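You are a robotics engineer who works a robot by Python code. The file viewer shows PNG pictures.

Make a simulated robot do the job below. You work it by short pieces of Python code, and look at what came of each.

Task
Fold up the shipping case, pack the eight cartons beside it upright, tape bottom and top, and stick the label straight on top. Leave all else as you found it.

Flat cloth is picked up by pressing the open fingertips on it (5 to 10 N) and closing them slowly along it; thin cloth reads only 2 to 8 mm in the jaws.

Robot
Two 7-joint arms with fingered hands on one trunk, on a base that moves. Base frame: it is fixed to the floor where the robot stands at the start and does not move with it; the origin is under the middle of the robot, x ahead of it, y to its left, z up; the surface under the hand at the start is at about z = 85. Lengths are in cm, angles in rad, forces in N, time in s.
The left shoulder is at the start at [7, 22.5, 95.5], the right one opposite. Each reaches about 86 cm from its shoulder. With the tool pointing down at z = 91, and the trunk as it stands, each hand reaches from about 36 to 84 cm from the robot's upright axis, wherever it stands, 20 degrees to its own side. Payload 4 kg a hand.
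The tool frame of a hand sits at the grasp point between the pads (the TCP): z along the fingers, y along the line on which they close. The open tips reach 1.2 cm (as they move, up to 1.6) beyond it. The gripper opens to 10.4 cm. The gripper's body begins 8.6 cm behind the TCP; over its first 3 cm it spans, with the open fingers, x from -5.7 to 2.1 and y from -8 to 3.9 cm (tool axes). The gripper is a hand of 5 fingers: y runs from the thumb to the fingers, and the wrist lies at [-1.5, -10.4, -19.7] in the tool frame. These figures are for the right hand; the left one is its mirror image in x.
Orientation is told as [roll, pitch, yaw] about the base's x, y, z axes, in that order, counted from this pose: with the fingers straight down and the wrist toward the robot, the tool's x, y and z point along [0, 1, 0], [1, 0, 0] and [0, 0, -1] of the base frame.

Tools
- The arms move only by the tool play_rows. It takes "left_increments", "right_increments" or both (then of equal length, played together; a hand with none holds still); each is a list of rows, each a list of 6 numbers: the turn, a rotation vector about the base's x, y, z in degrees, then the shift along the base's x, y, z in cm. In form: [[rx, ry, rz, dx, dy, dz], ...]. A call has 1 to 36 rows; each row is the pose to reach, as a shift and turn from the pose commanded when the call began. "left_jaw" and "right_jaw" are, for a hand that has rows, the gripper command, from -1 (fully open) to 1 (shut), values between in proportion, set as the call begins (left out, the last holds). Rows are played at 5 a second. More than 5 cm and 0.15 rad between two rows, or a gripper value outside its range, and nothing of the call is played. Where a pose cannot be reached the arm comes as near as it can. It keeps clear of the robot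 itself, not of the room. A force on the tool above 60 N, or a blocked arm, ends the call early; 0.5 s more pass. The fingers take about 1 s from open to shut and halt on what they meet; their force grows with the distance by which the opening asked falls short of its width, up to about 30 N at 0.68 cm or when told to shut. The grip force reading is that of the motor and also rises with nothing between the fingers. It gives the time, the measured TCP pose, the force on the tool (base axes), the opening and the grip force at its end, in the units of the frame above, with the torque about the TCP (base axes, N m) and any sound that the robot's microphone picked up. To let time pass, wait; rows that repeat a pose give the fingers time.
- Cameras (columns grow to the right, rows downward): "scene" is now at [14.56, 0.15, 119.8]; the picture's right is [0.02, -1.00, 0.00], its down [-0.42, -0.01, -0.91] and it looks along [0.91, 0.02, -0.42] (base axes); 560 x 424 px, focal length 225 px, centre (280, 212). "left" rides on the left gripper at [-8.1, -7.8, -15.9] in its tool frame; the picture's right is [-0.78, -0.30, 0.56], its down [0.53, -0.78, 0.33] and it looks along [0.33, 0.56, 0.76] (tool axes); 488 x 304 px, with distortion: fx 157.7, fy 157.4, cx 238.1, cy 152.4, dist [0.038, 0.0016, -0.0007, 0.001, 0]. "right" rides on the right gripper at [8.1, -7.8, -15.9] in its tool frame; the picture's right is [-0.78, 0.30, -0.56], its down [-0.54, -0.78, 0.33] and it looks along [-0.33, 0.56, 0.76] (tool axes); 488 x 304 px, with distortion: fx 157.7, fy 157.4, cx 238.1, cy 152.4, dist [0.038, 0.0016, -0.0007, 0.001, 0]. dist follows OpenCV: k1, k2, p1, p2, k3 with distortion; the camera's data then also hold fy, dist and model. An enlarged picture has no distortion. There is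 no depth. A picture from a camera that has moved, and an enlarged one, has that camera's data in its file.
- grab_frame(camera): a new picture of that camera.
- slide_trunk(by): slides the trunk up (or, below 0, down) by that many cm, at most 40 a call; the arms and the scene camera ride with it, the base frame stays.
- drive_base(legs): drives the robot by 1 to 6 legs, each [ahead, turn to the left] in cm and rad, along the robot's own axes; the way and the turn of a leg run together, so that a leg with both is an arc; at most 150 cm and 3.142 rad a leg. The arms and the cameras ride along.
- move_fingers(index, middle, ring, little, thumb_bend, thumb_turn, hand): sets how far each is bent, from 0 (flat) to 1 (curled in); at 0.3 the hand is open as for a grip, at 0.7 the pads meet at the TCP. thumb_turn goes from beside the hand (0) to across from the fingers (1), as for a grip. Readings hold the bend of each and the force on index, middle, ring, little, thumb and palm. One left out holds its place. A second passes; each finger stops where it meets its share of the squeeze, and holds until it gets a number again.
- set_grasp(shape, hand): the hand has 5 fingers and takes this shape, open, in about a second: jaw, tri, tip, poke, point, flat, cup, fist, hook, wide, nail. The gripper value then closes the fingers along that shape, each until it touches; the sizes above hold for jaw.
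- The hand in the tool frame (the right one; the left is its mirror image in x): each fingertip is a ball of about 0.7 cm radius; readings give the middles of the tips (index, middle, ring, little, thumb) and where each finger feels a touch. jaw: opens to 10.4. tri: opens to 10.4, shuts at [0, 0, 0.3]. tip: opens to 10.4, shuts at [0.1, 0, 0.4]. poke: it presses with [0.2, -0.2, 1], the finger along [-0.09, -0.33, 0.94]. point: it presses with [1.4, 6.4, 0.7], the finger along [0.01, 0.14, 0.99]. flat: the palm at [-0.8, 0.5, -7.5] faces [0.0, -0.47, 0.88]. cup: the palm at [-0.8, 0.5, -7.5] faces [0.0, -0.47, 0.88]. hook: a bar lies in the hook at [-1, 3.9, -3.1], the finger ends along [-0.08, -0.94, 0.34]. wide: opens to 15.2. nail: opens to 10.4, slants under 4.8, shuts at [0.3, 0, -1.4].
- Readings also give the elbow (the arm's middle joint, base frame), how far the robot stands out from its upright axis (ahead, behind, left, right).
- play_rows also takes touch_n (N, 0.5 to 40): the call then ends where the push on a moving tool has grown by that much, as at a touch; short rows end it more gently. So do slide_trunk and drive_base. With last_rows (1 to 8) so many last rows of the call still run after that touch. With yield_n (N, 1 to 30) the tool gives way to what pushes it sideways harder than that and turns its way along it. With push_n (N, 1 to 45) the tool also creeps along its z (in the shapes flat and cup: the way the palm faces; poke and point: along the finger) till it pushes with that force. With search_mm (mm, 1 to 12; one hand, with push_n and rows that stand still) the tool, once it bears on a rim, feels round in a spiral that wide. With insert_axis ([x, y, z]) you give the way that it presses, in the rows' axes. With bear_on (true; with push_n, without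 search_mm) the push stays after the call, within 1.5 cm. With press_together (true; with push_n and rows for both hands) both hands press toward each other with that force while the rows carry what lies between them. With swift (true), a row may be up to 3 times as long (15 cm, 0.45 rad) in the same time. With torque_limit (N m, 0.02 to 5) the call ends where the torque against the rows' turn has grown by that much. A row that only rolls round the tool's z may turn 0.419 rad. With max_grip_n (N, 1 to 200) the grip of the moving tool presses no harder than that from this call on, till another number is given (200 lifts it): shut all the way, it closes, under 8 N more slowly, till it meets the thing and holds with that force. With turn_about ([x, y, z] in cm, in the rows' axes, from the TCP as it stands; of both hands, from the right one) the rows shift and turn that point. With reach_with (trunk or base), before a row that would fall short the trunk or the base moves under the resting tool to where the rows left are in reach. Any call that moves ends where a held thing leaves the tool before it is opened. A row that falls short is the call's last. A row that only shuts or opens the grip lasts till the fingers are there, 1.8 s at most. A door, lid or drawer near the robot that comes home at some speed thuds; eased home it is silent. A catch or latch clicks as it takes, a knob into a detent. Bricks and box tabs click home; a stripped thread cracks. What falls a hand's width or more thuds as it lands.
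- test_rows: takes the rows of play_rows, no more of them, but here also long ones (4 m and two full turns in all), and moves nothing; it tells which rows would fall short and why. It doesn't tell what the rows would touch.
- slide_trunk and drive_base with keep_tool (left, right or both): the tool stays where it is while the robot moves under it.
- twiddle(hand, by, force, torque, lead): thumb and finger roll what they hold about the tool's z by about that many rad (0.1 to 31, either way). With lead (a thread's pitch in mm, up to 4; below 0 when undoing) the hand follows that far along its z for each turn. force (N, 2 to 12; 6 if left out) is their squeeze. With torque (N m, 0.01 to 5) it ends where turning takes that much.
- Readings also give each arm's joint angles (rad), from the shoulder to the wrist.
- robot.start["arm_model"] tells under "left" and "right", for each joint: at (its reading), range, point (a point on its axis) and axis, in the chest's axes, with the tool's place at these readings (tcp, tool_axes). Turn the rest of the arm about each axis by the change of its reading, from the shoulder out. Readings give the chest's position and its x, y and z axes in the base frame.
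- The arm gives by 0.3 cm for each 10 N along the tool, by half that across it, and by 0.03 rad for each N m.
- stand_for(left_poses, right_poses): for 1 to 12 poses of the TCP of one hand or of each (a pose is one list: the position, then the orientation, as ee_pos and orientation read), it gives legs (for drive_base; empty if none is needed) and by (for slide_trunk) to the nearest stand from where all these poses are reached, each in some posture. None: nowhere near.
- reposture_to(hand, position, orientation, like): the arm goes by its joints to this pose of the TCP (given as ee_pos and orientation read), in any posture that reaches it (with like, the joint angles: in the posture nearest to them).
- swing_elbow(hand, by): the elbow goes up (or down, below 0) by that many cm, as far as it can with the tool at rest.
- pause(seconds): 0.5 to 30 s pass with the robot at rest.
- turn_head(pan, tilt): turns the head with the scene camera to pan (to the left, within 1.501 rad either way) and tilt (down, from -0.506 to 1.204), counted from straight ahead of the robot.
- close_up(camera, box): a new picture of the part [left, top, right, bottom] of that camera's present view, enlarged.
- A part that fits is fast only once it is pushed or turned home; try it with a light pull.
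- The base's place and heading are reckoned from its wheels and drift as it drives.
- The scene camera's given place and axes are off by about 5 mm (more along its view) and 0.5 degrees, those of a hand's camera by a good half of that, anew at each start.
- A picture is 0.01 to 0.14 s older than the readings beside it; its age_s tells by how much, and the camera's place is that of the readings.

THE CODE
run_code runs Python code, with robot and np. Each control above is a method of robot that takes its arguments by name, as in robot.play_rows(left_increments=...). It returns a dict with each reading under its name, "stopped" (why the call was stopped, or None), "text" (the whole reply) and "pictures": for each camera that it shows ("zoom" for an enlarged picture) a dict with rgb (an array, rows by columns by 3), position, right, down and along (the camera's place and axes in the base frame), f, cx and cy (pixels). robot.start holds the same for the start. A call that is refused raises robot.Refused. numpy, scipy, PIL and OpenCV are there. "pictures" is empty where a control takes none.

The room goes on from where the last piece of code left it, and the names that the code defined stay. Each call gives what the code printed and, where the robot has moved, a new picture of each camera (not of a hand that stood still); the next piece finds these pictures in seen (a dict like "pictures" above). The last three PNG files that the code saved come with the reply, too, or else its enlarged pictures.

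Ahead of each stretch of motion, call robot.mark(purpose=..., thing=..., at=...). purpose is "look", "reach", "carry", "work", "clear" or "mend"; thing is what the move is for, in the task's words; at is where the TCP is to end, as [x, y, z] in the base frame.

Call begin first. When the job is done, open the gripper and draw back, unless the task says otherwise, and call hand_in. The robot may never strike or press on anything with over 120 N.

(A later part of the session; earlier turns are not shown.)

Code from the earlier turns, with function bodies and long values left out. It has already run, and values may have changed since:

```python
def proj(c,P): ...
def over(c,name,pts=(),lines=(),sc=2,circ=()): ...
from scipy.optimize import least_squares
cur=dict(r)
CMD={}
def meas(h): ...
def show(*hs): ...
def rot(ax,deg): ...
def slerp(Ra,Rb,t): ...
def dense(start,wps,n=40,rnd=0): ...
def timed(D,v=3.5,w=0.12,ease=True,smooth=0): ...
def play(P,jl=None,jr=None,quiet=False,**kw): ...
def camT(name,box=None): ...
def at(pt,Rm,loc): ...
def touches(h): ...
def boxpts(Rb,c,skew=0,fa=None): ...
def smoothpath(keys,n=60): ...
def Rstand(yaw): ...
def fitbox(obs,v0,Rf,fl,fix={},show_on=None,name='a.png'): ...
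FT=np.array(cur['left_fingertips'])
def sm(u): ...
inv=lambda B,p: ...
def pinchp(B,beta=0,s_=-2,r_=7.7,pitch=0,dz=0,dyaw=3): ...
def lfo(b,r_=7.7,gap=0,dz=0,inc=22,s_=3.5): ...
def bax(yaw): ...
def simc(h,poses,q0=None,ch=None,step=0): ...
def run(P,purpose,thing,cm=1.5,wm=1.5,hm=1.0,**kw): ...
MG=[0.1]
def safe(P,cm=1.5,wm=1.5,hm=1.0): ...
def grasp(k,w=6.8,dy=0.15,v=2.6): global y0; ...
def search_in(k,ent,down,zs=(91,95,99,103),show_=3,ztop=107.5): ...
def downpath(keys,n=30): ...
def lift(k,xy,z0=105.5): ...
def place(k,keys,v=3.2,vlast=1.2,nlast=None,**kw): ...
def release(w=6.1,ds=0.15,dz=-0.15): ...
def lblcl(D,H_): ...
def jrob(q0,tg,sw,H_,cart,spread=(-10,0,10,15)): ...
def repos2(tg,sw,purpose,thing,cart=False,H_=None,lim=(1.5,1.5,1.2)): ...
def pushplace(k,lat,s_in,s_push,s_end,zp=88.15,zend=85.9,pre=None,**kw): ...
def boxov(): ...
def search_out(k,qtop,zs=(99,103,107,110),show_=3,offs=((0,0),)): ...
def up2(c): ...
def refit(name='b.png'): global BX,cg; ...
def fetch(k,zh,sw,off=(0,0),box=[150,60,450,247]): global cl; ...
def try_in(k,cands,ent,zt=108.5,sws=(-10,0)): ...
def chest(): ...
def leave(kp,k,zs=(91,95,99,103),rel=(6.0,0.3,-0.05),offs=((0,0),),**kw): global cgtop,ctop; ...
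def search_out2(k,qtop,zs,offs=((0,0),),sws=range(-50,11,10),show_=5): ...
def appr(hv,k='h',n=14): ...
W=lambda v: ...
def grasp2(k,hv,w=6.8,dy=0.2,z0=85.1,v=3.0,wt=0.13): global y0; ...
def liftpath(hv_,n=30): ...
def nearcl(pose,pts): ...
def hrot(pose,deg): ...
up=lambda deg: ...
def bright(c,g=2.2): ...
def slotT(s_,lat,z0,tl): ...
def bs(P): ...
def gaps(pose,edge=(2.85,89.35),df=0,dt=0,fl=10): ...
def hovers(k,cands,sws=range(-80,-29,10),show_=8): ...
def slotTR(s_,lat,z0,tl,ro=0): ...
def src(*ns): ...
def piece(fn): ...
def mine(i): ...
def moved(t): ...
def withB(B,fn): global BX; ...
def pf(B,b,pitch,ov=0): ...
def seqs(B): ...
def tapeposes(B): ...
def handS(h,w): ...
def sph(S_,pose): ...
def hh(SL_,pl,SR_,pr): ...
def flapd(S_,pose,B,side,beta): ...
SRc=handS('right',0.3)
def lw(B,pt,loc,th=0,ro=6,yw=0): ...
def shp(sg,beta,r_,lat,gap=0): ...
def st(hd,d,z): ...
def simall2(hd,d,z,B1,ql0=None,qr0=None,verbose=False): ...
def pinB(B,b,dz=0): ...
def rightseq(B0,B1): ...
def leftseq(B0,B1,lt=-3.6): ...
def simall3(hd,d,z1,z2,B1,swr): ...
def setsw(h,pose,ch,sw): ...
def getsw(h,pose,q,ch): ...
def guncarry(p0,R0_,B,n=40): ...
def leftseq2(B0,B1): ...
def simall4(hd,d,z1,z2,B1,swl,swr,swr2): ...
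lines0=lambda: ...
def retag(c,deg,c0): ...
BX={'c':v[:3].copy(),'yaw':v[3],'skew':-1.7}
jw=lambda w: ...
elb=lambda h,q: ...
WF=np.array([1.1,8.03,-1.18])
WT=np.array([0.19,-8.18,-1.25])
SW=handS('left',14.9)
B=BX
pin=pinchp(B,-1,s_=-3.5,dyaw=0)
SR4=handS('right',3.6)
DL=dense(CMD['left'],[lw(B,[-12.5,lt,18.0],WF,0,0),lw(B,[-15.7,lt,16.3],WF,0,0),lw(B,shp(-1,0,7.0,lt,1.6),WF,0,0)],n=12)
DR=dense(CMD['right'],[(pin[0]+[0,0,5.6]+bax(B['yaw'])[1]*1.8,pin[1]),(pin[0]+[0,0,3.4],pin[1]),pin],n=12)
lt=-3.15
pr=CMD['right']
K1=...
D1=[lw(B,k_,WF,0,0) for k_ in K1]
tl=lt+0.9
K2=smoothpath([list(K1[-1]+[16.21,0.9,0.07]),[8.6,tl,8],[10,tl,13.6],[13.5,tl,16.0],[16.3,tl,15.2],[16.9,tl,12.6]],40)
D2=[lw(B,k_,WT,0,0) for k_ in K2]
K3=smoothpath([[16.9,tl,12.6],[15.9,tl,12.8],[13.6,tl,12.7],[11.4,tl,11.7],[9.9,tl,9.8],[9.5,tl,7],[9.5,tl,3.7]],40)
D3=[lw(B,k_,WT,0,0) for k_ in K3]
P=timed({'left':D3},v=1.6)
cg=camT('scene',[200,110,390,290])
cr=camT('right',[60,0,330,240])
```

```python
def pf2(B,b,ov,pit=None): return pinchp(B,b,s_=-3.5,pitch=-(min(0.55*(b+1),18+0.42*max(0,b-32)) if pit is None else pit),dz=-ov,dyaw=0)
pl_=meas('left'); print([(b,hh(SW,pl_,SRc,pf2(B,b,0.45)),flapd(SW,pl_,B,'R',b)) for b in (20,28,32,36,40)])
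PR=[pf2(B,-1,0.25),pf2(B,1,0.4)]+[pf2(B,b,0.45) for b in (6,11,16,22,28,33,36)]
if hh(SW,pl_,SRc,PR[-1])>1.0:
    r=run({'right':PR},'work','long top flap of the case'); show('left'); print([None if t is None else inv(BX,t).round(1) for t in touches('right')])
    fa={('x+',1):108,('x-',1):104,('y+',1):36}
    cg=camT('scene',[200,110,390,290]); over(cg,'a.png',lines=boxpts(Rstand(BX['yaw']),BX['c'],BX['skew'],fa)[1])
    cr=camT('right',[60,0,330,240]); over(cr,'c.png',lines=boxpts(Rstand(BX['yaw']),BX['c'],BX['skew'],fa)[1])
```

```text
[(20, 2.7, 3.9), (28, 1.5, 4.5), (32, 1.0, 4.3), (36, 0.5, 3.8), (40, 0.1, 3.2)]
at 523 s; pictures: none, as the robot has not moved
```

```python
for b in (32,35,38): print(b,[(pi,hh(SW,pl_,SRc,pf2(B,b,0.45,pi))) for pi in (18,14,10,6)])
a,ra=sph(SW,pl_); b_,rb=sph(SRc,pf2(B,35,0.45,12)); dm=np.linalg.norm(a[:,None]-b_[None],axis=2)-ra[:,None]-rb[None]; i,j=np.unravel_index(dm.argmin(),dm.shape); print(SW[i],inv(B,a[i]),SRc[j],inv(B,b_[j]))
```

```text
32 [(18, 1.0), (14, 1.2), (10, 1.4), (6, 1.7)]
35 [(18, 0.7), (14, 0.9), (10, 1.1), (6, 1.4)]
38 [(18, 0.4), (14, 0.6), (10, 0.8), (6, 1.0)]
[-0.8  1.5 -8.   1.6] [-0.32 -1.66 10.84] [ 0.9   3.78 -2.22  0.9 ] [-2.6   0.35 12.6 ]
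at 523 s; pictures: none, as the robot has not moved
```

```python
pit=lambda b:np.interp(b,[-1,20,34,66],[0,11,14,33])
PR=[pf2(B,b,ov,pit(b)) for b,ov in ((-1,0.25),(1,0.4),(6,0.45),(11,0.45),(16,0.45),(22,0.45),(27,0.45),(31,0.45),(34,0.45))]
r=run({'right':PR},'work','long top flap of the case'); show('left'); print([None if t is None else inv(BX,t).round(1) for t in touches('right')])
fa={('x+',1):108,('x-',1):104,('y+',1):34}
cg=camT('scene',[200,110,390,290]); over(cg,'a.png',lines=boxpts(Rstand(BX['yaw']),BX['c'],BX['skew'],fa)[1])
cr=camT('right',[60,0,330,240]); over(cr,'c.png',lines=boxpts(Rstand(BX['yaw']),BX['c'],BX['skew'],fa)[1])
```

```text
right 0.1 card/wall/hand/err (3.1, 23.6, 22.6, 0.0) q_end [ 1.14  0.31 -0.91  1.19  1.2  -1.51 -0.56] 
r p [ 80.03 -11.85 102.29] err [-0.03 -0.06  0.56] 0.5deg F [ 1.33 -3.94  8.7 ] w 0.0 ff [12.0, 3.1, 3.4, 7.5, 32.0, 0.1] el [ 59.37 -38.06 116.12] q [1.154, 0.3, -0.909, 1.178, 1.197, -1.527, -0.567]
l p [76.26 -4.22 93.18] err [-0.08  0.23  0.28] 0.6deg F [1.87 0.33 8.1 ] w 15.15 ff [0.0, 2.5, 0.1, 0.0, 5.5, 0.1] el [ 51.63  21.5  128.19] q [1.602, 0.265, -2.091, 1.527, 0.89, -0.785, 1.381]
[array([-2.8,  4.7, 11.5]), array([-4.6,  4.7, 11.6]), array([-6.2,  4.5, 12. ]), array([-8. ,  4.3, 12.4]), array([-3.5,  5.3, 11.5])]
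at 525 s; pictures: scene, right, a.png, c.png
```

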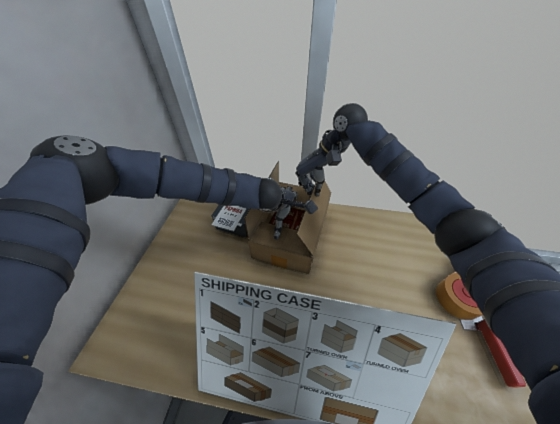

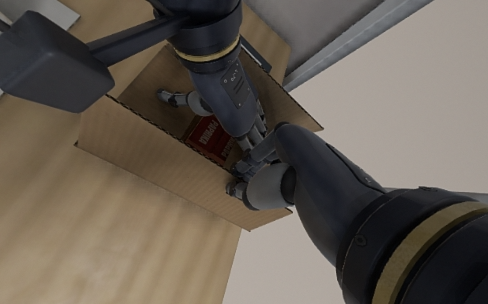

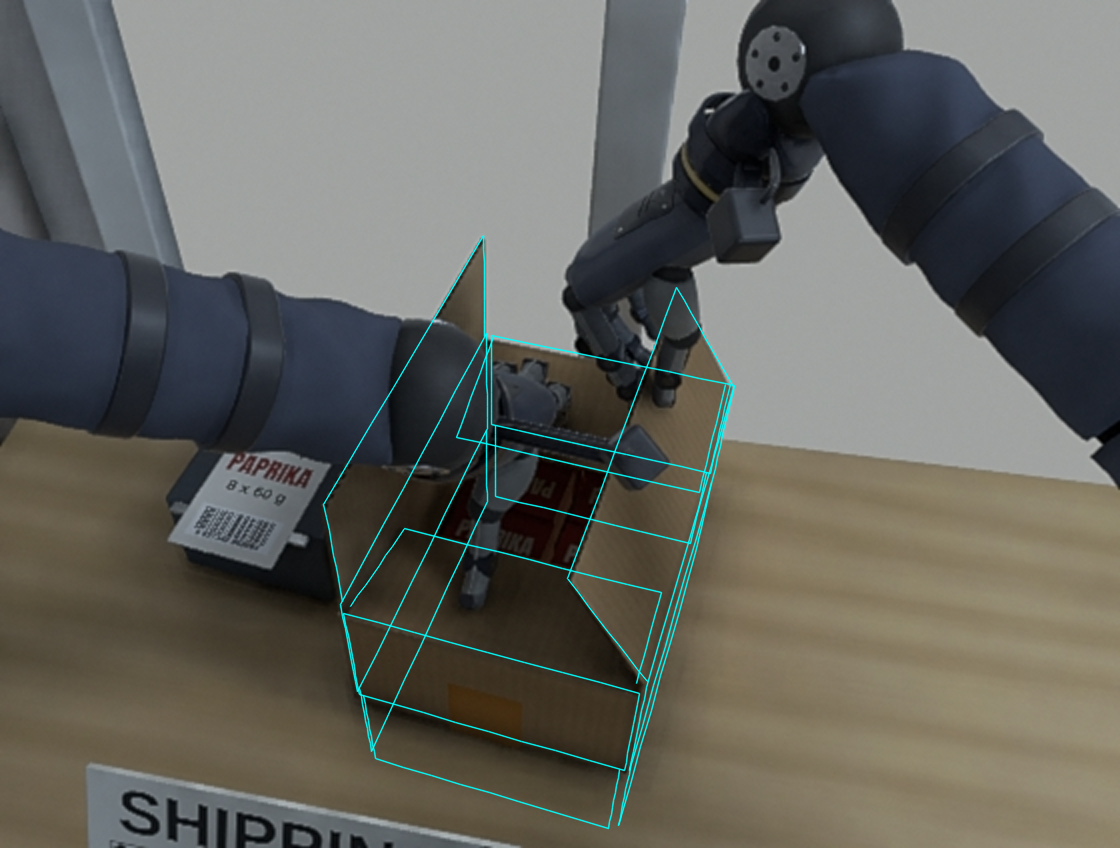

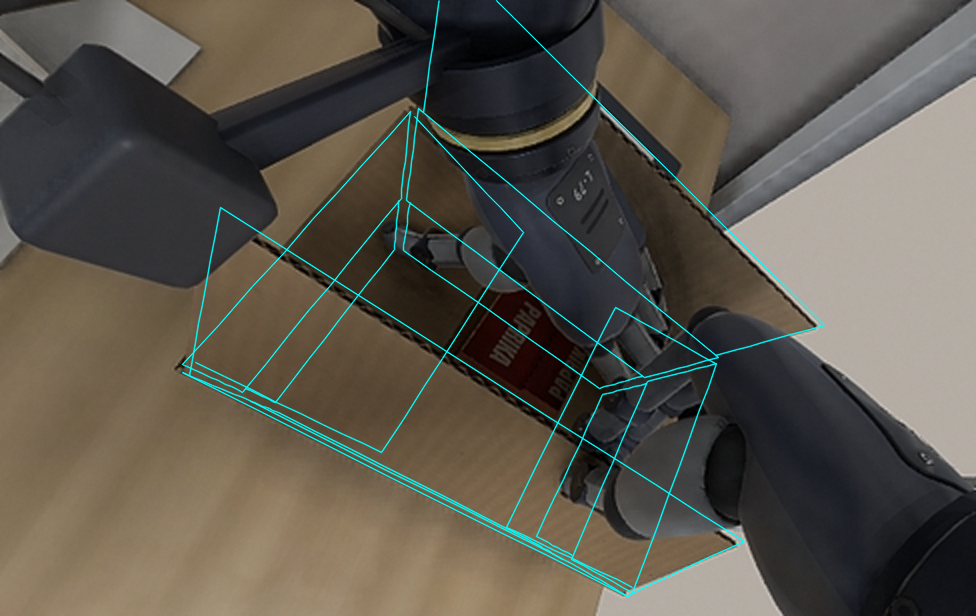

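```python
prm=meas('right')
def exitL(keys,n=48): return [lw(B,k_[:3],WF,0,k_[3],k_[4]) for k_ in smoothpath(keys,n)]
f0=inv(B,CMD['left'][0]+CMD['left'][1]@WF); print(f0)
for keys in ([(*f0,0,0),(-6.4,lt-0.15,6.5,1,0),(-5,lt-0.1,10,5,-2),(-4,lt-0.4,14,12,-6),(-4,-5.5,18,20,-14),(-4,-8.5,19.5,24,-25)],
             [(*f0,0,0),(-6.0,lt-0.15,6.5,0,0),(-3.5,lt-0.3,10,2,0),(-2,lt-0.6,14,10,-4),(-2.5,-5.5,18,20,-12),(-3,-8.5,19.5,24,-25)]):
    DL=exitL(keys)
    print([(hh(SW,a,SRc,prm),flapd(SW,a,B,'L',0),flapd(SW,a,B,'R',34)) for a in DL[::3]]); MG[0]=0.1; print(simc('left',DL))
```

```text
[-6.71 -3.16  3.63]
[(1.4, 1.1, 3.7), (1.0, 1.0, 3.7), (0.7, 1.0, 3.8), (0.2, 0.9, 3.9), (0.2, 0.8, 4.1), (-0.1, 0.6, 4.3), (0.2, 0.7, 4.6), (0.1, 0.9, 4.8), (0.4, 1.2, 4.9), (0.6, 1.4, 5.2), (0.7, 1.7, 5.9), (1.3, 2.3, 7.1), (1.9, 3.1, 8.5), (2.8, 3.4, 9.7), (3.9, 3.7, 10.8), (5.0, 4.0, 11.9)]
(array([ 1.61,  0.67, -1.69,  1.39,  2.1 , -0.87, -0.1 ]), (10.2, 2.8, 17.1, 0.0))
[(1.4, 1.1, 3.7), (1.0, 1.1, 3.7), (0.7, 1.0, 3.7), (0.4, 1.0, 3.8), (0.1, 0.9, 4.0), (0.1, 0.8, 4.2), (0.2, 0.9, 4.6), (0.5, 1.1, 4.9), (0.5, 1.2, 5.1), (0.7, 1.3, 5.4), (0.8, 1.6, 6.0), (1.3, 2.3, 7.2), (1.9, 3.1, 8.5), (2.8, 3.4, 9.7), (3.8, 3.7, 10.8), (5.0, 4.0, 11.9)]
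(array([ 1.63,  0.69, -1.71,  1.44,  2.1 , -0.86, -0.08]), (10.2, 2.1, 15.1, 0.0))
at 525 s; pictures: none, as the robot has not moved
```

```python
keys=[(*f0,0,0),(-6.0,lt-0.2,6.5,0,0),(-3.8,lt-0.3,10,2,0),(-2.5,lt-0.6,14,10,-3),(-2.5,-5.5,18,19,-8),(-2.5,-8.5,19.5,22,-14),(-2.5,-10,19.5,22,-20)]
N=60; DL=exitL(keys,N); DR=[]
for i in range(N):
    u=sm(np.clip((i-38)/21,0,1)); b=34+30*u; pi=(14-6*sm(min(1,i/8)))*(1-u)+31*u
    DR.append(pf2(B,b,0.45-0.15*u,pi))
P=timed({'left':DL,'right':DR},v=2.4,w=0.1)
e_=meas('right')[0]-CMD['right'][0]
print([(hh(SW,a,SRc,(b[0]+e_,b[1])),flapd(SW,a,B,'L',0)) for a,b in zip(P['left'],P['right'])])
if min(hh(SW,a,SRc,(b[0]+e_,b[1])) for a,b in zip(P['left'],P['right']))>0.55:
    r=run(P,'work','long top flap of the case',wm=2.5); print([None if t is None else inv(BX,t).round(1) for t in touches('right')])
    fa={('x+',1):88,('x-',1):88,('y+',1):64}
    cg=camT('scene',[200,110,390,290]); over(cg,'a.png',lines=boxpts(Rstand(BX['yaw']),BX['c'],BX['skew'],fa)[1])
```

```text
[(1.1, 1.0), (0.7, 0.9), (0.3, 0.8), (0.4, 1.0), (0.9, 1.2), (1.2, 1.4), (1.9, 2.4), (2.9, 3.3), (3.7, 3.8), (4.1, 4.2), (4.1, 4.4), (4.5, 4.5), (4.6, 4.6)]
at 525 s; pictures: none, as the robot has not moved
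```

```python
def mk(keys,p1,N=60,b1=34):
    DL=exitL(keys,N); DR=[]
    for i in range(N):
        u=sm(np.clip((i-38)/21,0,1)); v_=sm(min(1,i/8)); b=(34+(b1-34)*v_)*(1-u)+64*u; pi=(14+(p1-14)*v_)*(1-u)+31*u
        DR.append(pf2(B,b,0.45-0.15*u,pi))
    return DL,DR
tail=[(-2.5,-5.5,18,19,-8),(-2.5,-8.5,19.5,22,-14),(-2.5,-10,19.5,22,-20)]
for nm,ks in (('a',[(-6.0,lt-0.2,6.5,0,0),(-3.8,lt-0.3,10,2,0),(-2.5,lt-0.6,14,10,-3)]),('b',[(-5.0,lt-0.3,6.3,0,0),(-1.5,lt-0.6,9.5,0,0),(0,lt-0.9,14,8,-3)]),('c',[(-5.0,lt-0.6,6.3,0,2),(-1.5,lt-1.1,9.5,0,5),(0,lt-1.3,14,8,2)]),('d',[(-5.0,lt+0.2,6.3,3,0),(-1.5,lt-0.1,9.5,5,0),(0,lt-0.7,14,10,-2)])):
  for p1,b1 in ((8,34),(6,33)):
    DL,DR=mk([(*f0,0,0)]+ks+tail,p1,b1=b1); print(nm,p1,b1,min(hh(SW,a,SRc,(b[0]+e_,b[1])) for a,b in zip(DL,DR)),min(flapd(SW,a,B,'L',0) for a in DL))
```

```text
a 8 34 0.3 0.8
a 6 33 0.5 0.8
b 8 34 1.3 0.6
b 6 33 1.4 0.6
c 8 34 1.4 0.5
c 6 33 1.4 0.5
d 8 34 1.0 0.7
d 6 33 1.3 0.7
at 525 s; pictures: none, as the robot has not moved
```

```python
keys=[(*f0,0,0),(-5.2,lt-0.25,6.4,0,0),(-1.8,lt-0.5,9.5,0,0),(-0.5,lt-0.8,14,8,-3),(-1.5,-5.5,18,18,-8),(-2.5,-8.3,19.5,20,-14),(-3,-9.3,19.5,20,-20)]
DL,DR=mk(keys,9); P=timed({'left':DL,'right':DR},v=2.4,w=0.1)
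g_=min(hh(SW,a,SRc,(b[0]+e_,b[1])) for a,b in zip(DL,DR)); print(g_,min(flapd(SW,a,B,'L',0) for a in DL))
if g_>0.9:
    r=run(P,'work','long top flap of the case',wm=2.5); print([None if t is None else inv(BX,t).round(1) for t in touches('right')])
    fa={('x+',1):88,('x-',1):88,('y+',1):64}
    cg=camT('scene',[200,110,390,290]); over(cg,'a.png',lines=boxpts(Rstand(BX['yaw']),BX['c'],BX['skew'],fa)[1])
```

```text
1.0 0.7
left 0.3 card/wall/hand/err (10.6, 1.8, 13.4, 0.0) q_end [ 1.73  0.71 -1.83  1.54  1.99 -0.74  0.1 ] UNSAFE
left 0.1 card/wall/hand/err (10.6, 1.8, 13.4, 0.0) q_end [ 1.73  0.71 -1.83  1.54  1.99 -0.74  0.1 ] UNSAFE
right 0.1 card/wall/hand/err (2.6, 29.4, 23.4, 0.0) q_end [ 1.26  0.04 -1.08  0.79  1.08 -1.59 -0.6 ] 
NOT PLAYED
[array([-2.8,  4.7, 11.5]), array([-4.6,  4.7, 11.6]), array([-6.2,  4.5, 12. ]), array([-8. ,  4.3, 12.4]), array([-3.5,  5.3, 11.5])]
at 525 s; pictures: a.png
```

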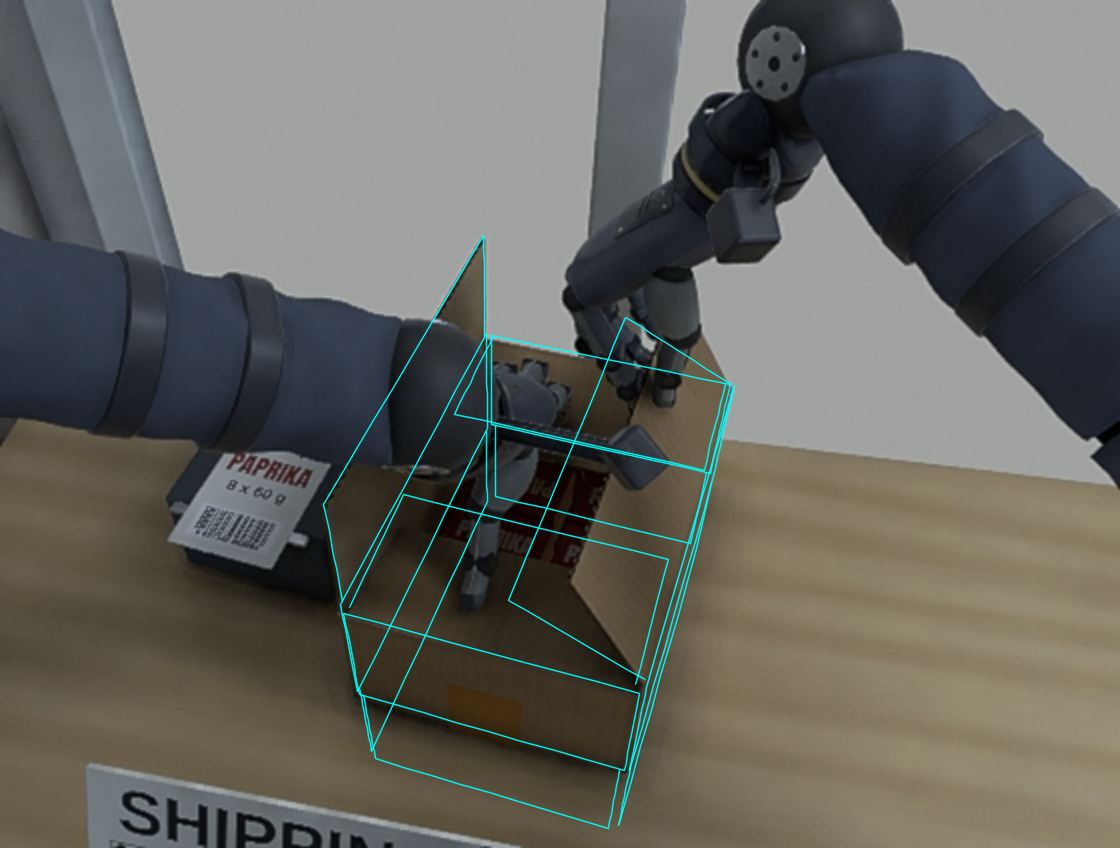

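```python
def mk(keys,p1,bE,pE,N=60):
    DL=exitL(keys,N); DR=[]
    for i in range(N):
        u=sm(np.clip((i-40)/19,0,1)); v_=sm(min(1,i/8)); b=34*(1-u)+bE*u; pi=(14+(p1-14)*v_)*(1-u)+pE*u
        DR.append(pf2(B,b,0.45-0.1*u,pi))
    return DL,DR
keys=[(*f0,0,0),(-5.2,lt-0.25,6.4,0,0),(-1.8,lt-0.5,9.5,0,0),(-0.5,lt-0.8,14,7,-2),(-1.5,-5.8,17.8,13,-4),(-2.5,-8.0,19,13,-6)]
DL,DR=mk(keys,9,54,22); P=timed({'left':DL,'right':DR},v=2.4,w=0.1)
g_=[hh(SW,a,SRc,(b[0]+e_,b[1])) for a,b in zip(DL,DR)]; print(g_[::4],g_[-1],min(flapd(SW,a,B,'L',0) for a in DL))
if min(g_)>0.9:
    r=run(P,'work','long top flap of the case',wm=2.5); print([None if t is None else inv(BX,t).round(1) for t in touches('right')])
    fa={('x+',1):88,('x-',1):88,('y+',1):54}
    cg=camT('scene',[200,110,390,290]); over(cg,'a.png',lines=boxpts(Rstand(BX['yaw']),BX['c'],BX['skew'],fa)[1])
```

```text
[1.5, 1.3, 1.3, 1.3, 1.0, 1.3, 1.3, 1.5, 1.7, 1.8, 2.1, 2.3, 2.1, 2.2, 2.5] 3.0 0.7
left 0.1 card/wall/hand/err (10.5, 3.6, 13.4, 0.0) q_end [ 1.88  0.64 -2.01  1.77  1.45 -0.66  0.88] 
right 0.1 card/wall/hand/err (2.6, 29.4, 23.4, 0.0) q_end [ 1.2   0.17 -1.    1.    1.13 -1.54 -0.57] 
l p [ 72.96   2.   108.33] err [ 0.02  0.4  -0.22] 0.4deg F [ 0.25 -0.34  0.6 ] w 15.19 ff [0.0, 0.0, 0.0, 0.0, 0.0, 0.0] el [ 43.95  31.99 135.32] q [1.876, 0.651, -2.0, 1.777, 1.431, -0.667, 0.894]
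r p [ 80.33  -9.73 100.7 ] err [-0.04  0.13  0.77] 0.5deg F [ 2.98 -2.37 11.6 ] w 0.0 ff [17.3, 2.8, 3.5, 6.3, 40.1, 0.0] el [ 59.92 -33.67 117.31] q [1.213, 0.171, -0.991, 1.004, 1.126, -1.566, -0.564]
[array([-2.5,  1.8, 10.7]), array([-4.5,  2.5, 10.1]), array([-6.1,  2.3, 10.3]), array([-7.9,  2.1, 10.7]), array([-3.4,  3.2,  9.9])]
at 529 s; pictures: scene, right, left, a.png
```

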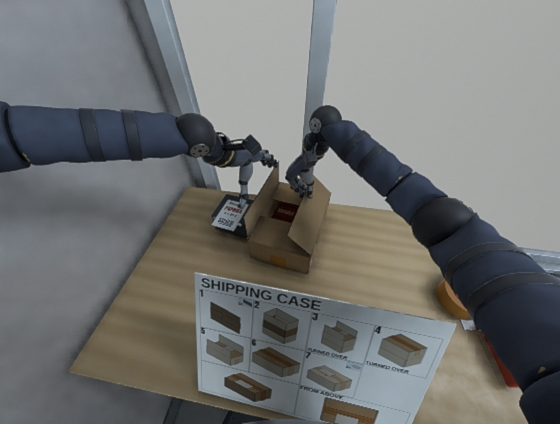

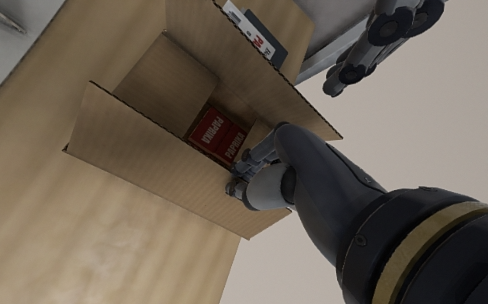

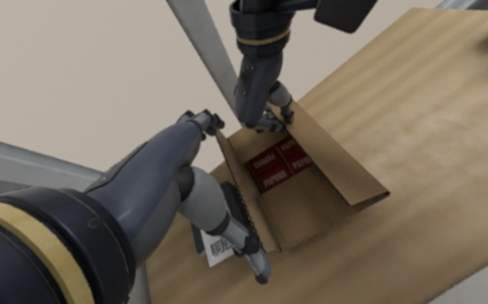

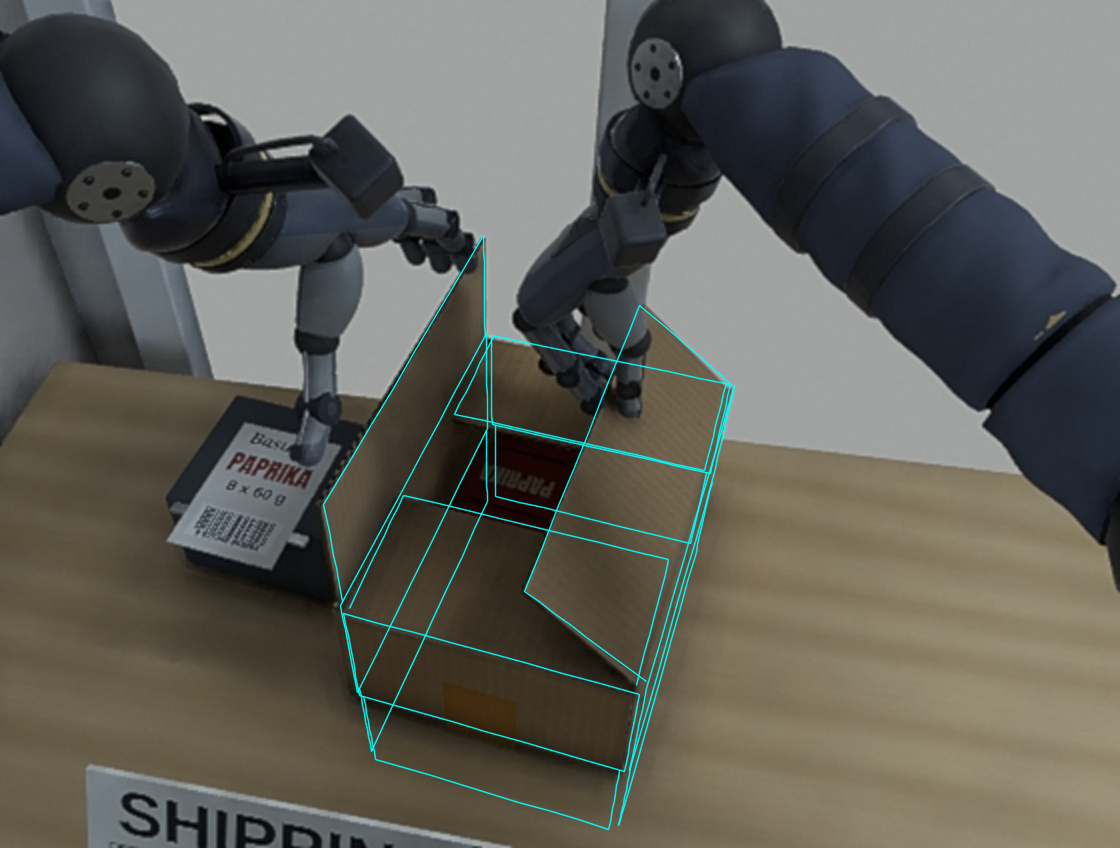

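```python
cr=camT('right'); cl=camT('left')
obs=[(('y-',1,-1,'t'),cg,483,237),(('y-',1,1,'t'),cg,321,502),(('y+',1,1,'t'),cg,524,590),(('y+',1,-1,'t'),cg,641,305),(('y+',1,-1,'w'),cg,733,386),(('x+',-1,1,'w'),cg,621,769),(('x+',-1,-1,'w'),cg,353,690),(('x+',1,1,'w'),cg,636,692),
 (('y+',1,1,'t'),cr,184,164),(('y+',1,1,'w'),cr,126,301),(('y+',1,-1,'w'),cr,497,479),(('y-',1,-1,'ti'),cr,685,277)]
v,Pn=fitbox(obs,[*BX['c'],BX['yaw'],-1.73,0,0,0,54],Rstand,[('y-',1),('y+',1)],fix={2:90.45,5:0,6:0})
print('moved',inv(BX,v[:3])[:2],round(v[3]-BX['yaw'],1))
BX={'c':v[:3].copy(),'yaw':v[3],'skew':v[4]}
BT3={'c':np.array([68.0,-33.6,90.45]),'yaw':105.0}
p0,R0_=meas('right'); pc,Rc_=CMD['right']; N=60; DR=[]
for i in range(N):
    u=i/(N-1); c_=BX['c']+(BT3['c']-BX['c'])*u+[2.0*np.sin(np.pi*u),0,0]; Rz=rot('z',(BT3['yaw']-BX['yaw'])*min(1,u*1.08))
    DR.append((c_+Rz@(p0-BX['c'])+[0,0,-0.35],Rz@Rc_))
tgL=withB(BT3,lambda:lfo(0,gap=2.2,inc=26)); pl,Rl=CMD['left']; f0_=pl+Rl@FT[1]; f1_=tgL[0]+tgL[1]@FT[1]
KL=smoothpath([f0_,f0_+(f1_-f0_)*[0.15,0.3,0]+[0,0,0.3],f0_+(f1_-f0_)*[0.55,0.62,0.1],f0_+(f1_-f0_)*[0.92,0.88,0.55],f1_],N)
DL=[at(k_,slerp(Rl,tgL[1],sm(np.clip((i/(N-1)-0.05)/0.93,0,1))),FT[1]) for i,k_ in enumerate(KL)]
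Bs=[{'c':BX['c']+(BT3['c']-BX['c'])*u+[2.0*np.sin(np.pi*u),0,0],'yaw':BX['yaw']+(BT3['yaw']-BX['yaw'])*min(1,u*1.08)} for u in np.linspace(0,1,N)]
print([(hh(SW,a,SRc,b),flapd(SW,a,B_,'L',0)) for a,b,B_ in list(zip(DL,DR,Bs))[::5]],flapd(SW,DL[-1],BT3,'L',0))
P=timed({'left':DL,'right':DR},v=2.6,w=0.12); P={'left':[CMD['left']]+P['left'],'right':[DR[0]]+P['right']}
print(len(P['left']),safe(P,1.5,2.5))
```

```text
fit [77.29 -6.54 90.45 80.54 -1.76  0.    0.    0.43 51.98] res 2.2
moved [ 0.06 -0.14] -0.5
[(2.9, 4.0), (2.9, 4.2), (3.0, 4.2), (3.3, 4.2), (4.2, 4.1), (6.0, 3.7), (7.4, 3.2), (8.5, 2.2), (9.1, 1.1), (9.2, 0.9), (9.2, 2.3), (9.6, 3.4)] 4.4
left 0.1 card/wall/hand/err (10.2, 3.4, 3.1, 0.0) q_end [ 1.71  0.43 -1.97  1.93  1.7  -0.53 -0.2 ] 
right 0.1 card/wall/hand/err (3.4, 12.6, 17.6, 0.0) q_end [ 0.93  0.89 -0.83  1.67  1.43 -1.68 -1.05] 
15 True
at 529 s; pictures: none, as the robot has not moved
```

```python
KL=smoothpath([f0_,f0_+(f1_-f0_)*[0.15,0.29,0]+[0,0,0.6],f0_+(f1_-f0_)*[0.52,0.58,-0.12],f0_+(f1_-f0_)*[0.88,0.84,0.25],f1_],N)
DL=[at(k_,slerp(Rl,tgL[1],sm(np.clip((i/(N-1)-0.05)/0.93,0,1))),FT[1]) for i,k_ in enumerate(KL)]
print(min(flapd(SW,a,B_,'L',0) for a,B_ in zip(DL,Bs)))
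P=timed({'left':DL,'right':DR},v=2.4,w=0.12); P={'right':[DR[0]]+P['right'],'left':[CMD['left']]+P['left']}
r=run(P,'carry','shipping case to the taping place',wm=2.5)
fa={('x+',1):88,('x-',1):88,('y+',1):54}
cg=camT('scene',[290,170,490,330]); over(cg,'a.png',lines=boxpts(Rstand(BT3['yaw']),BT3['c'],-1.7,fa)[1]); print([None if t is None else inv(BT3,t).round(1) for t in touches('right')])
```

```text
2.8
right 0.1 card/wall/hand/err (3.4, 12.6, 17.6, 0.0) q_end [ 0.93  0.89 -0.83  1.67  1.43 -1.68 -1.05] 
left 0.1 card/wall/hand/err (10.0, 3.4, 3.1, 0.0) q_end [ 1.68  0.44 -1.94  1.93  1.68 -0.56 -0.2 ] 
r p [ 71.79 -35.32 100.06] err [-0.3  -0.08 -0.29] 2.6deg F [ 4.63 -3.53 -6.3 ] w 0.0 ff [35.3, 6.0, 0.0, 0.0, 27.4, 18.8] el [ 50.09 -56.99 115.3 ] q [0.906, 0.92, -0.81, 1.672, 1.461, -1.641, -1.056]
l p [ 59.   -12.42 103.82] err [ 0.26 -0.07  2.85] 10.0deg F [-5.24 12.22 48.3 ] w 15.19 ff [16.6, 32.2, 1.3, 0.0, 0.0, 0.0] el [ 46.84  29.4  129.69] q [1.649, 0.546, -1.881, 1.991, 1.689, -0.456, -0.258]
[array([-2.6,  1.6,  7.9]), array([-3.8,  2.7,  8.5]), None, None, array([-2.5,  3.2, 10. ])]
at 532 s; pictures: scene, right, left, a.png
```

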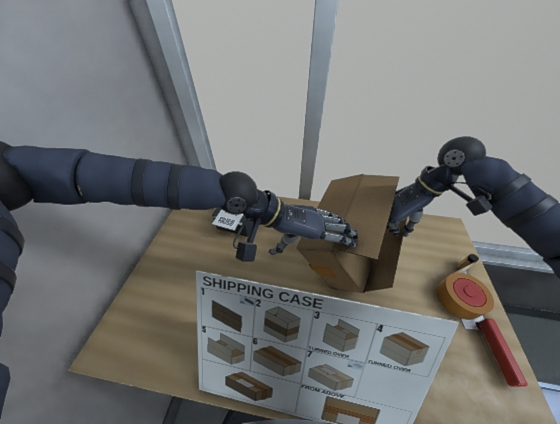

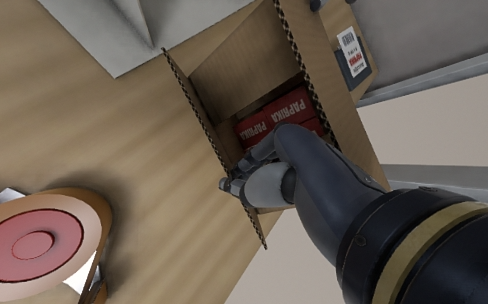

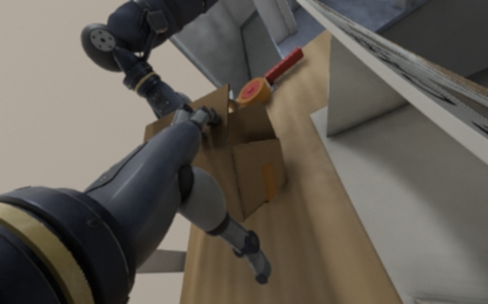

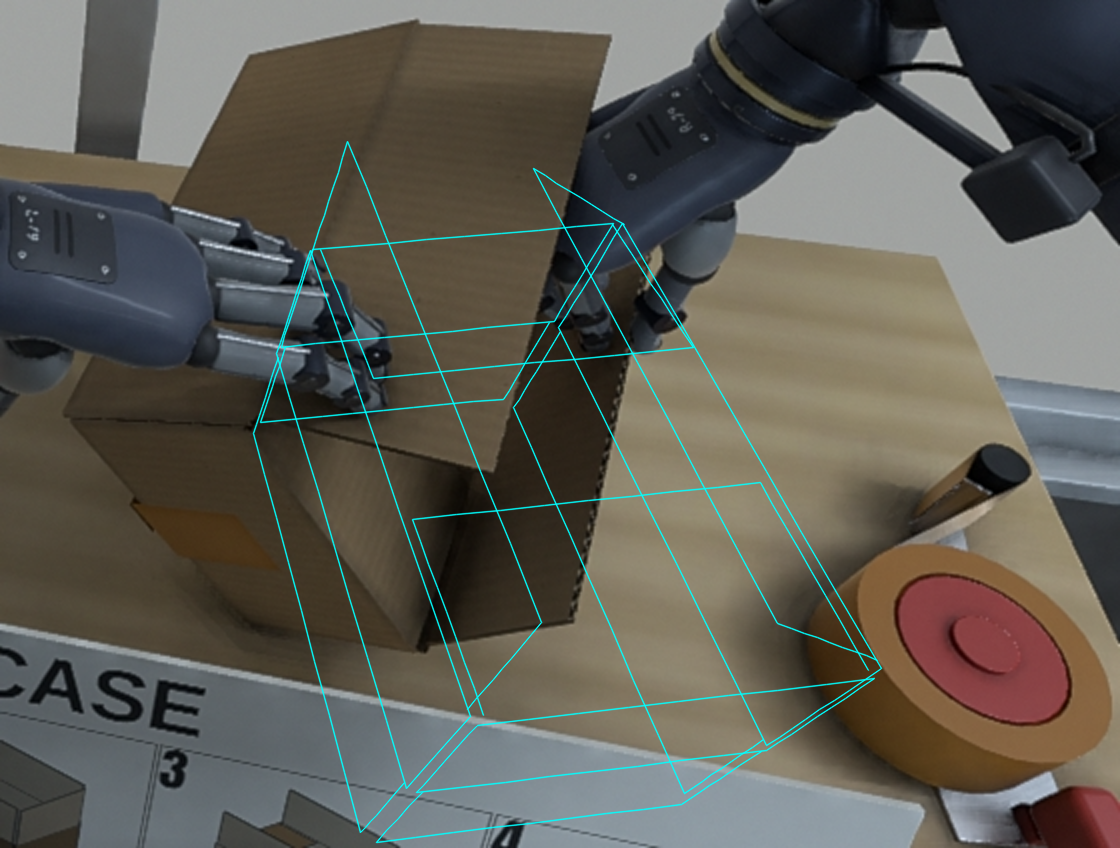

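```python
print(cur['text'])
cg=camT('scene',[290,165,450,300]); over(cg,'a.png')
cr=camT('right',[130,0,400,270]); over(bright(cr),'b.png')
cl=camT('left',[130,50,330,240]); over(bright(cl),'c.png')
```

```text
time: 532.0
left_ee_pos: [60.22, -3.48, 103.82]
left_orientation: [0.037, -0.207, -1.255]
left_contact_force: [-7.0, 11.3, 48.3]
left_torque: [-4.64, -1.54, -0.28]
left_width: 15.19
left_grip_force: 0.1
left_shape: wide
left_bend: [0.06, 0.08, 0.11, 0.0, 0.0, 1.0]
left_finger forces: [16.6, 32.2, 1.3, 0.0, 0.0, 0.0]
left_fingertips: [[-0.69, 9.05, -2.16], [0.57, 9.42, -2.32], [2.73, 8.5, -1.98], [4.57, 7.7, -3.77], [0.03, -8.39, -1.48]]
left_touch: [[-0.94, 9.39, -1.68], [0.05, 9.87, -1.74], [2.63, 8.56, -1.3], -, -]
left_joint angles: [1.649, 0.546, -1.881, 1.991, 1.689, -0.456, -0.258]
left_elbow: [41.96, 36.06, 129.69]
right_ee_pos: [76.28, -24.22, 100.06]
right_orientation: [-0.018, 0.346, 1.965]
right_contact_force: [5.1, -2.8, -6.3]
right_torque: [1.32, 0.15, -0.42]
right_width: 0.0
right_grip_force: 21.6
right_shape: wide
right_bend: [0.61, 0.7, 0.72, 0.72, 0.7, 0.97]
right_finger forces: [35.3, 6.0, 0.0, 0.0, 27.4, 18.8]
right_fingertips: [[0.27, 1.22, 0.66], [-1.07, 0.69, 0.28], [-2.7, 0.09, -0.1], [-4.16, 0.09, -1.31], [1.02, -0.79, 0.39]]
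right_touch: [[0.67, 1.55, 1.25], [-0.58, 0.39, 1.09], -, -, [0.74, -0.66, -0.2]]
right_joint angles: [0.906, 0.92, -0.81, 1.672, 1.461, -1.641, -1.056]
right_elbow: [58.05, -48.88, 115.3]
left joints allow a turn about the tool's z of: [2.967, 0.0]
right joints allow a turn about the tool's z of: [2.269, -2.269]
trunk travel left (down, up): [-77.4, 16.6]
robot x, y, heading: [20.12, -11.16, 0.318]
stands out: [56.2, 27.0, 45.3, 55.6]
chest position: [19.48, -11.14, 127.69]
chest axes: [[0.949, 0.3153, 0.0024], [-0.3153, 0.949, -0.0025], [-0.003, 0.0016, 1.0]]
head pan, tilt: [0.002, 0.848]
stops so far: 3
at 532 s; pictures: a.png, b.png, c.png
```

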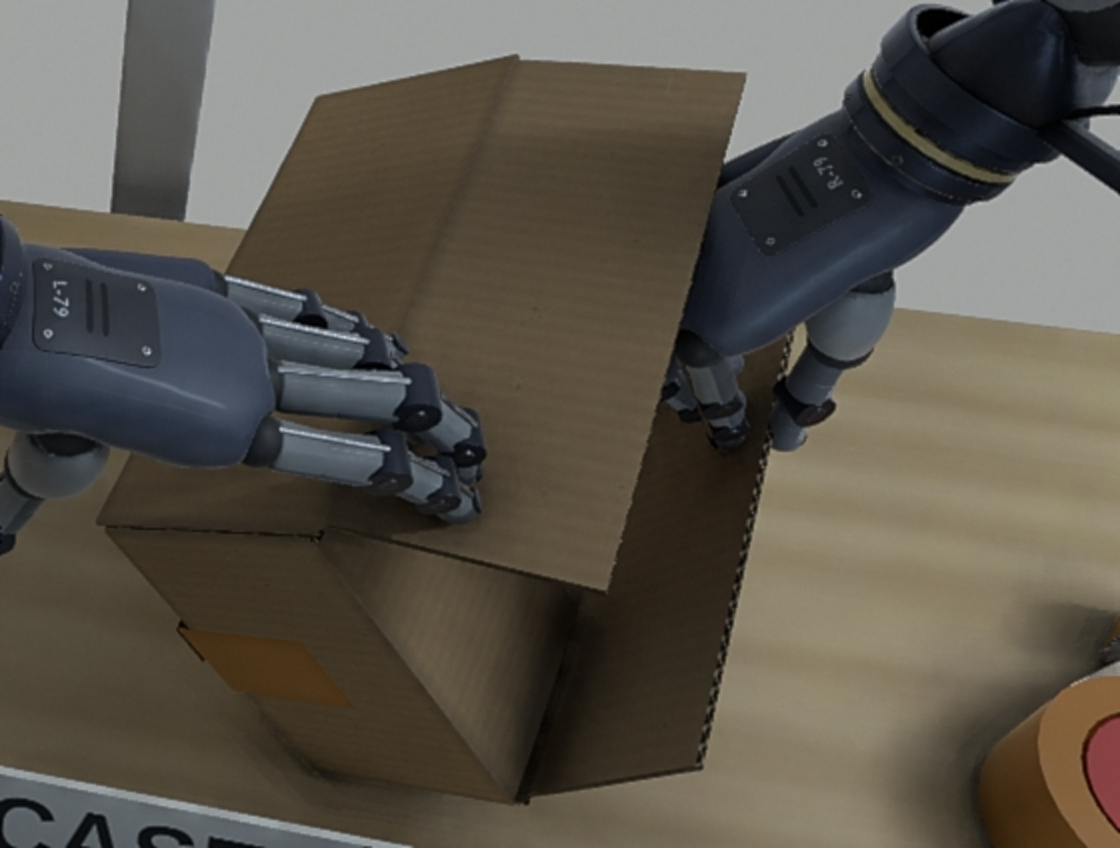

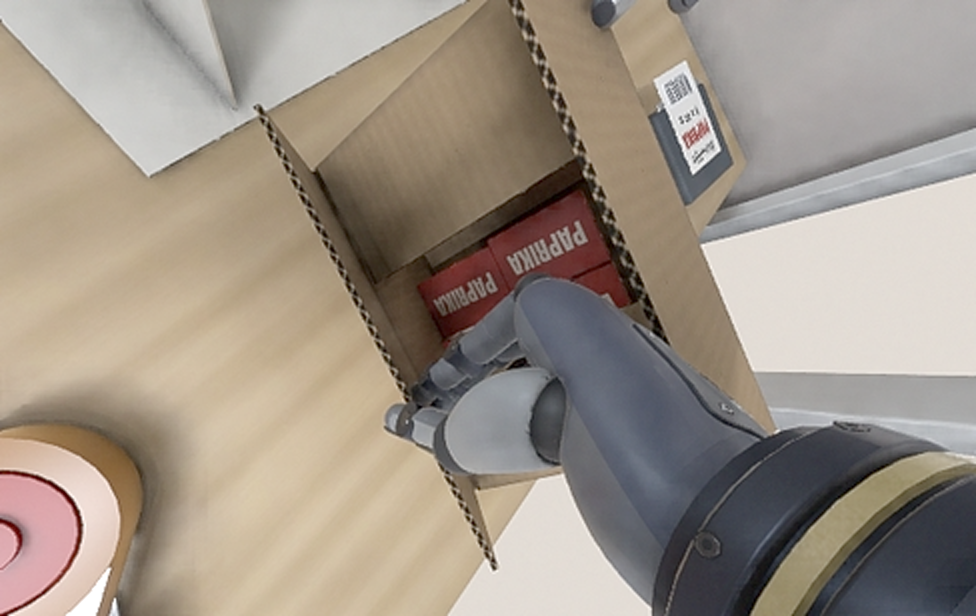

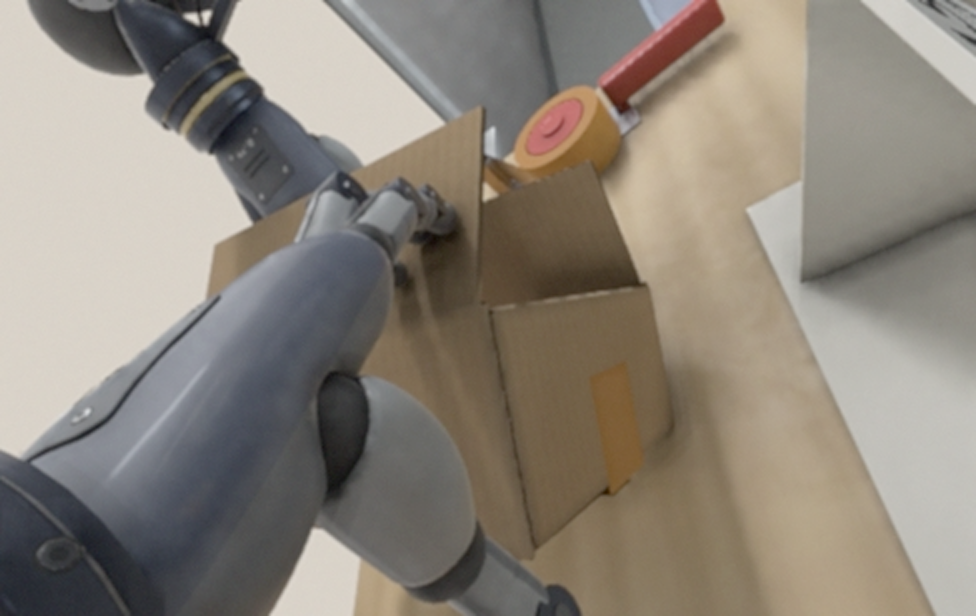

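```python
obs=[(('y-',-1,-1,'w'),cg,316,98),(('y-',1,-1,'w'),cg,518,55),(('y-',1,-1,'t'),cg,745,73),(('y-',1,1,'t'),cg,608,588),(('y-',1,1,'w'),cg,321,536),(('y-',-1,1,'w'),cg,99,523),(('y+',1,1,'w'),cg,527,803),(('y+',1,1,'t'),cg,703,769),(('y+',-1,1,'w'),cg,312,768),
 (('y+',1,1,'t'),cr,255,108),(('y+',1,-1,'t'),cr,493,570),(('y+',1,1,'w'),cr,314,172),
 (('y-',1,1,'t'),cl,483,106),(('y-',1,-1,'t'),cl,217,244),(('y-',1,1,'w'),cl,490,306),(('y-',-1,1,'w'),cl,532,555),(('y+',1,1,'w'),cl,649,285),(('y+',-1,1,'w'),cl,672,428),(('y+',1,1,'t'),cl,595,160)]
def mkb(x): 
    Rb=rot('z',x[3])@rot('x',x[5])@rot('y',-x[4])@Rstand(0); return Rb,boxpts(Rb,x[:3],x[8],{('y-',1):x[6],('y+',1):x[7],('x+',1):88,('x-',1):88})
so=least_squares(lambda x:np.concatenate([proj(c,mkb(x)[1][0][k_])-[u/2,w/2] for k_,c,u,w in obs]),[70,-24,96,85,45,0,20,30,-1.7])
XB=so.x; print(XB,np.abs(so.fun).max()); Rb,(Pn,Ls)=mkb(XB)
print([(k_,(proj(c,Pn[k_])*2-[u,w]).round(0).tolist()) for k_,c,u,w in obs])
for k_ in (('y+',-1,1,'w'),('y+',-1,-1,'w'),('y-',-1,1,'w'),('y+',1,1,'w'),('y+',1,-1,'w'),('y-',1,1,'w'),('y-',1,1,'t'),('y-',1,-1,'t'),('y+',1,1,'t'),('y+',1,-1,'t')): print(k_,Pn[k_])
print('right touches',touches('right')); print('left touches',touches('left'))
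over(cg,'a.png',lines=Ls)
```

```text
[ 72.03 -22.15  96.37  73.34  54.22  -4.21  17.86  29.43  -1.29] 2.722937953209282
[(('y-', -1, -1, 'w'), [1.0, -0.0]), (('y-', 1, -1, 'w'), [-2.0, 1.0]), (('y-', 1, -1, 't'), [1.0, -2.0]), (('y-', 1, 1, 't'), [-3.0, 1.0]), (('y-', 1, 1, 'w'), [-1.0, -5.0]), (('y-', -1, 1, 'w'), [-2.0, -2.0]), (('y+', 1, 1, 'w'), [-1.0, 2.0]), (('y+', 1, 1, 't'), [-2.0, 1.0]), (('y+', -1, 1, 'w'), [-1.0, -2.0]), (('y+', 1, 1, 't'), [-1.0, 2.0]), (('y+', 1, -1, 't'), [1.0, 1.0]), (('y+', 1, 1, 'w'), [-3.0, 5.0]), (('y-', 1, 1, 't'), [2.0, -1.0]), (('y-', 1, -1, 't'), [1.0, 0.0]), (('y-', 1, 1, 'w'), [-2.0, -4.0]), (('y-', -1, 1, 'w'), [5.0, -2.0]), (('y+', 1, 1, 'w'), [-0.0, -3.0]), (('y+', -1, 1, 'w'), [4.0, -1.0]), (('y+', 1, 1, 't'), [-0.0, 0.0])]
('y+', -1, 1, 'w') [ 60.14 -19.96  84.91]
('y+', -1, -1, 'w') [ 85.03 -27.41  86.82]
('y-', -1, 1, 'w') [61.81 -9.08 99.97]
('y+', 1, 1, 'w') [ 57.35 -27.76  90.86]
('y+', 1, -1, 'w') [ 82.24 -35.21  92.77]
('y-', 1, 1, 'w') [ 59.02 -16.88 105.91]
('y-', 1, 1, 't') [ 56.62 -25.24 108.75]
('y-', 1, -1, 't') [ 80.93 -32.52 110.62]
('y+', 1, 1, 't') [ 55.93 -31.4   99.19]
('y+', 1, -1, 't') [ 80.25 -38.68 101.06]
right touches [array([ 70.91, -34.48,  98.35]), array([ 72.37, -35.17,  98.91]), None, None, array([ 71.2 , -36.04, 100.46])]
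left touches [array([ 59.48, -21.31, 107.36]), array([ 60.52, -21.59, 107.55]), array([ 62.88, -19.97, 106.95]), None, None]
at 532 s; pictures: a.png
```

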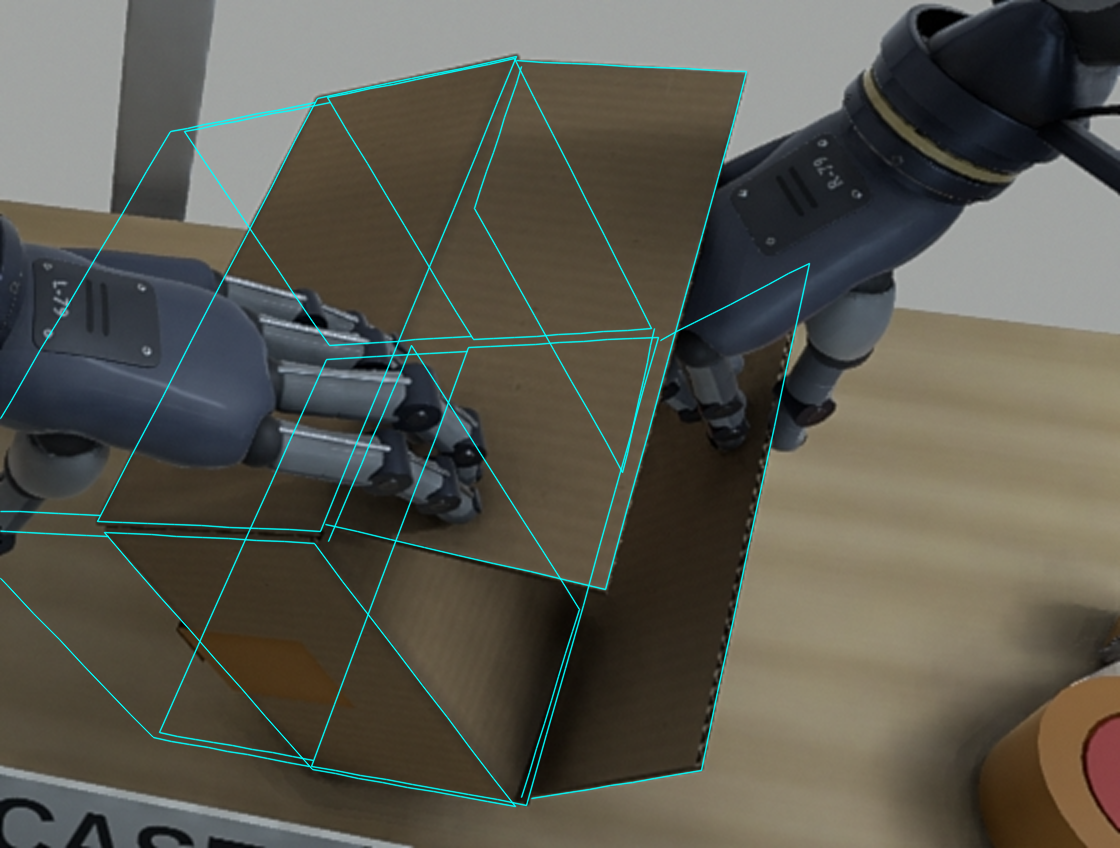

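```python
pl,Rl=CMD['left']
rows=[(pl+[0,0,z],Rl) for z in (0.8,1.8,2.8,3.8,4.8,5.8,7.2,9.2,11.6,13.6,14.5)]
MG[0]=0.1; print(simc('left',rows))
r=run({'left':rows},'mend','tipped shipping case',wm=2.0); show('right'); print(touches('right'))
cg=camT('scene',[290,150,450,300]); over(cg,'a.png',lines=Ls)
cr=camT('right',[130,0,400,270]); over(bright(cr),'b.png')
```

```text
(array([ 1.89,  0.48, -1.71,  1.92,  1.99, -0.82, -0.23]), (10.5, 7.6, 3.8, 0.0))
left 0.1 card/wall/hand/err (10.5, 7.6, 3.8, 0.0) q_end [ 1.89  0.48 -1.71  1.92  1.99 -0.82 -0.23] 
l p [ 58.73 -11.92 115.3 ] err [-0.01  0.43 -0.17] 0.9deg F [-0.44 -0.24  0.1 ] w 15.18 ff [0.0, 0.1, 0.0, 0.0, 0.0, 0.0] el [ 46.26  27.79 137.17] q [1.894, 0.496, -1.719, 1.95, 1.967, -0.806, -0.211]
r p [ 72.11 -35.19 100.65] err [0.02 0.05 0.3 ] 1.1deg F [1.51 2.   4.2 ] w 0.0 ff [21.6, 3.4, 0.0, 0.0, 22.2, 0.0] el [ 50.54 -56.64 116.26] q [0.929, 0.906, -0.82, 1.677, 1.45, -1.67, -1.045]
[array([ 71.1 , -34.54,  99.01]), array([ 72.86, -35.29,  99.61]), None, None, array([ 71.56, -35.33, 101.14])]
at 535 s; pictures: scene, right, left, a.png, b.png
```

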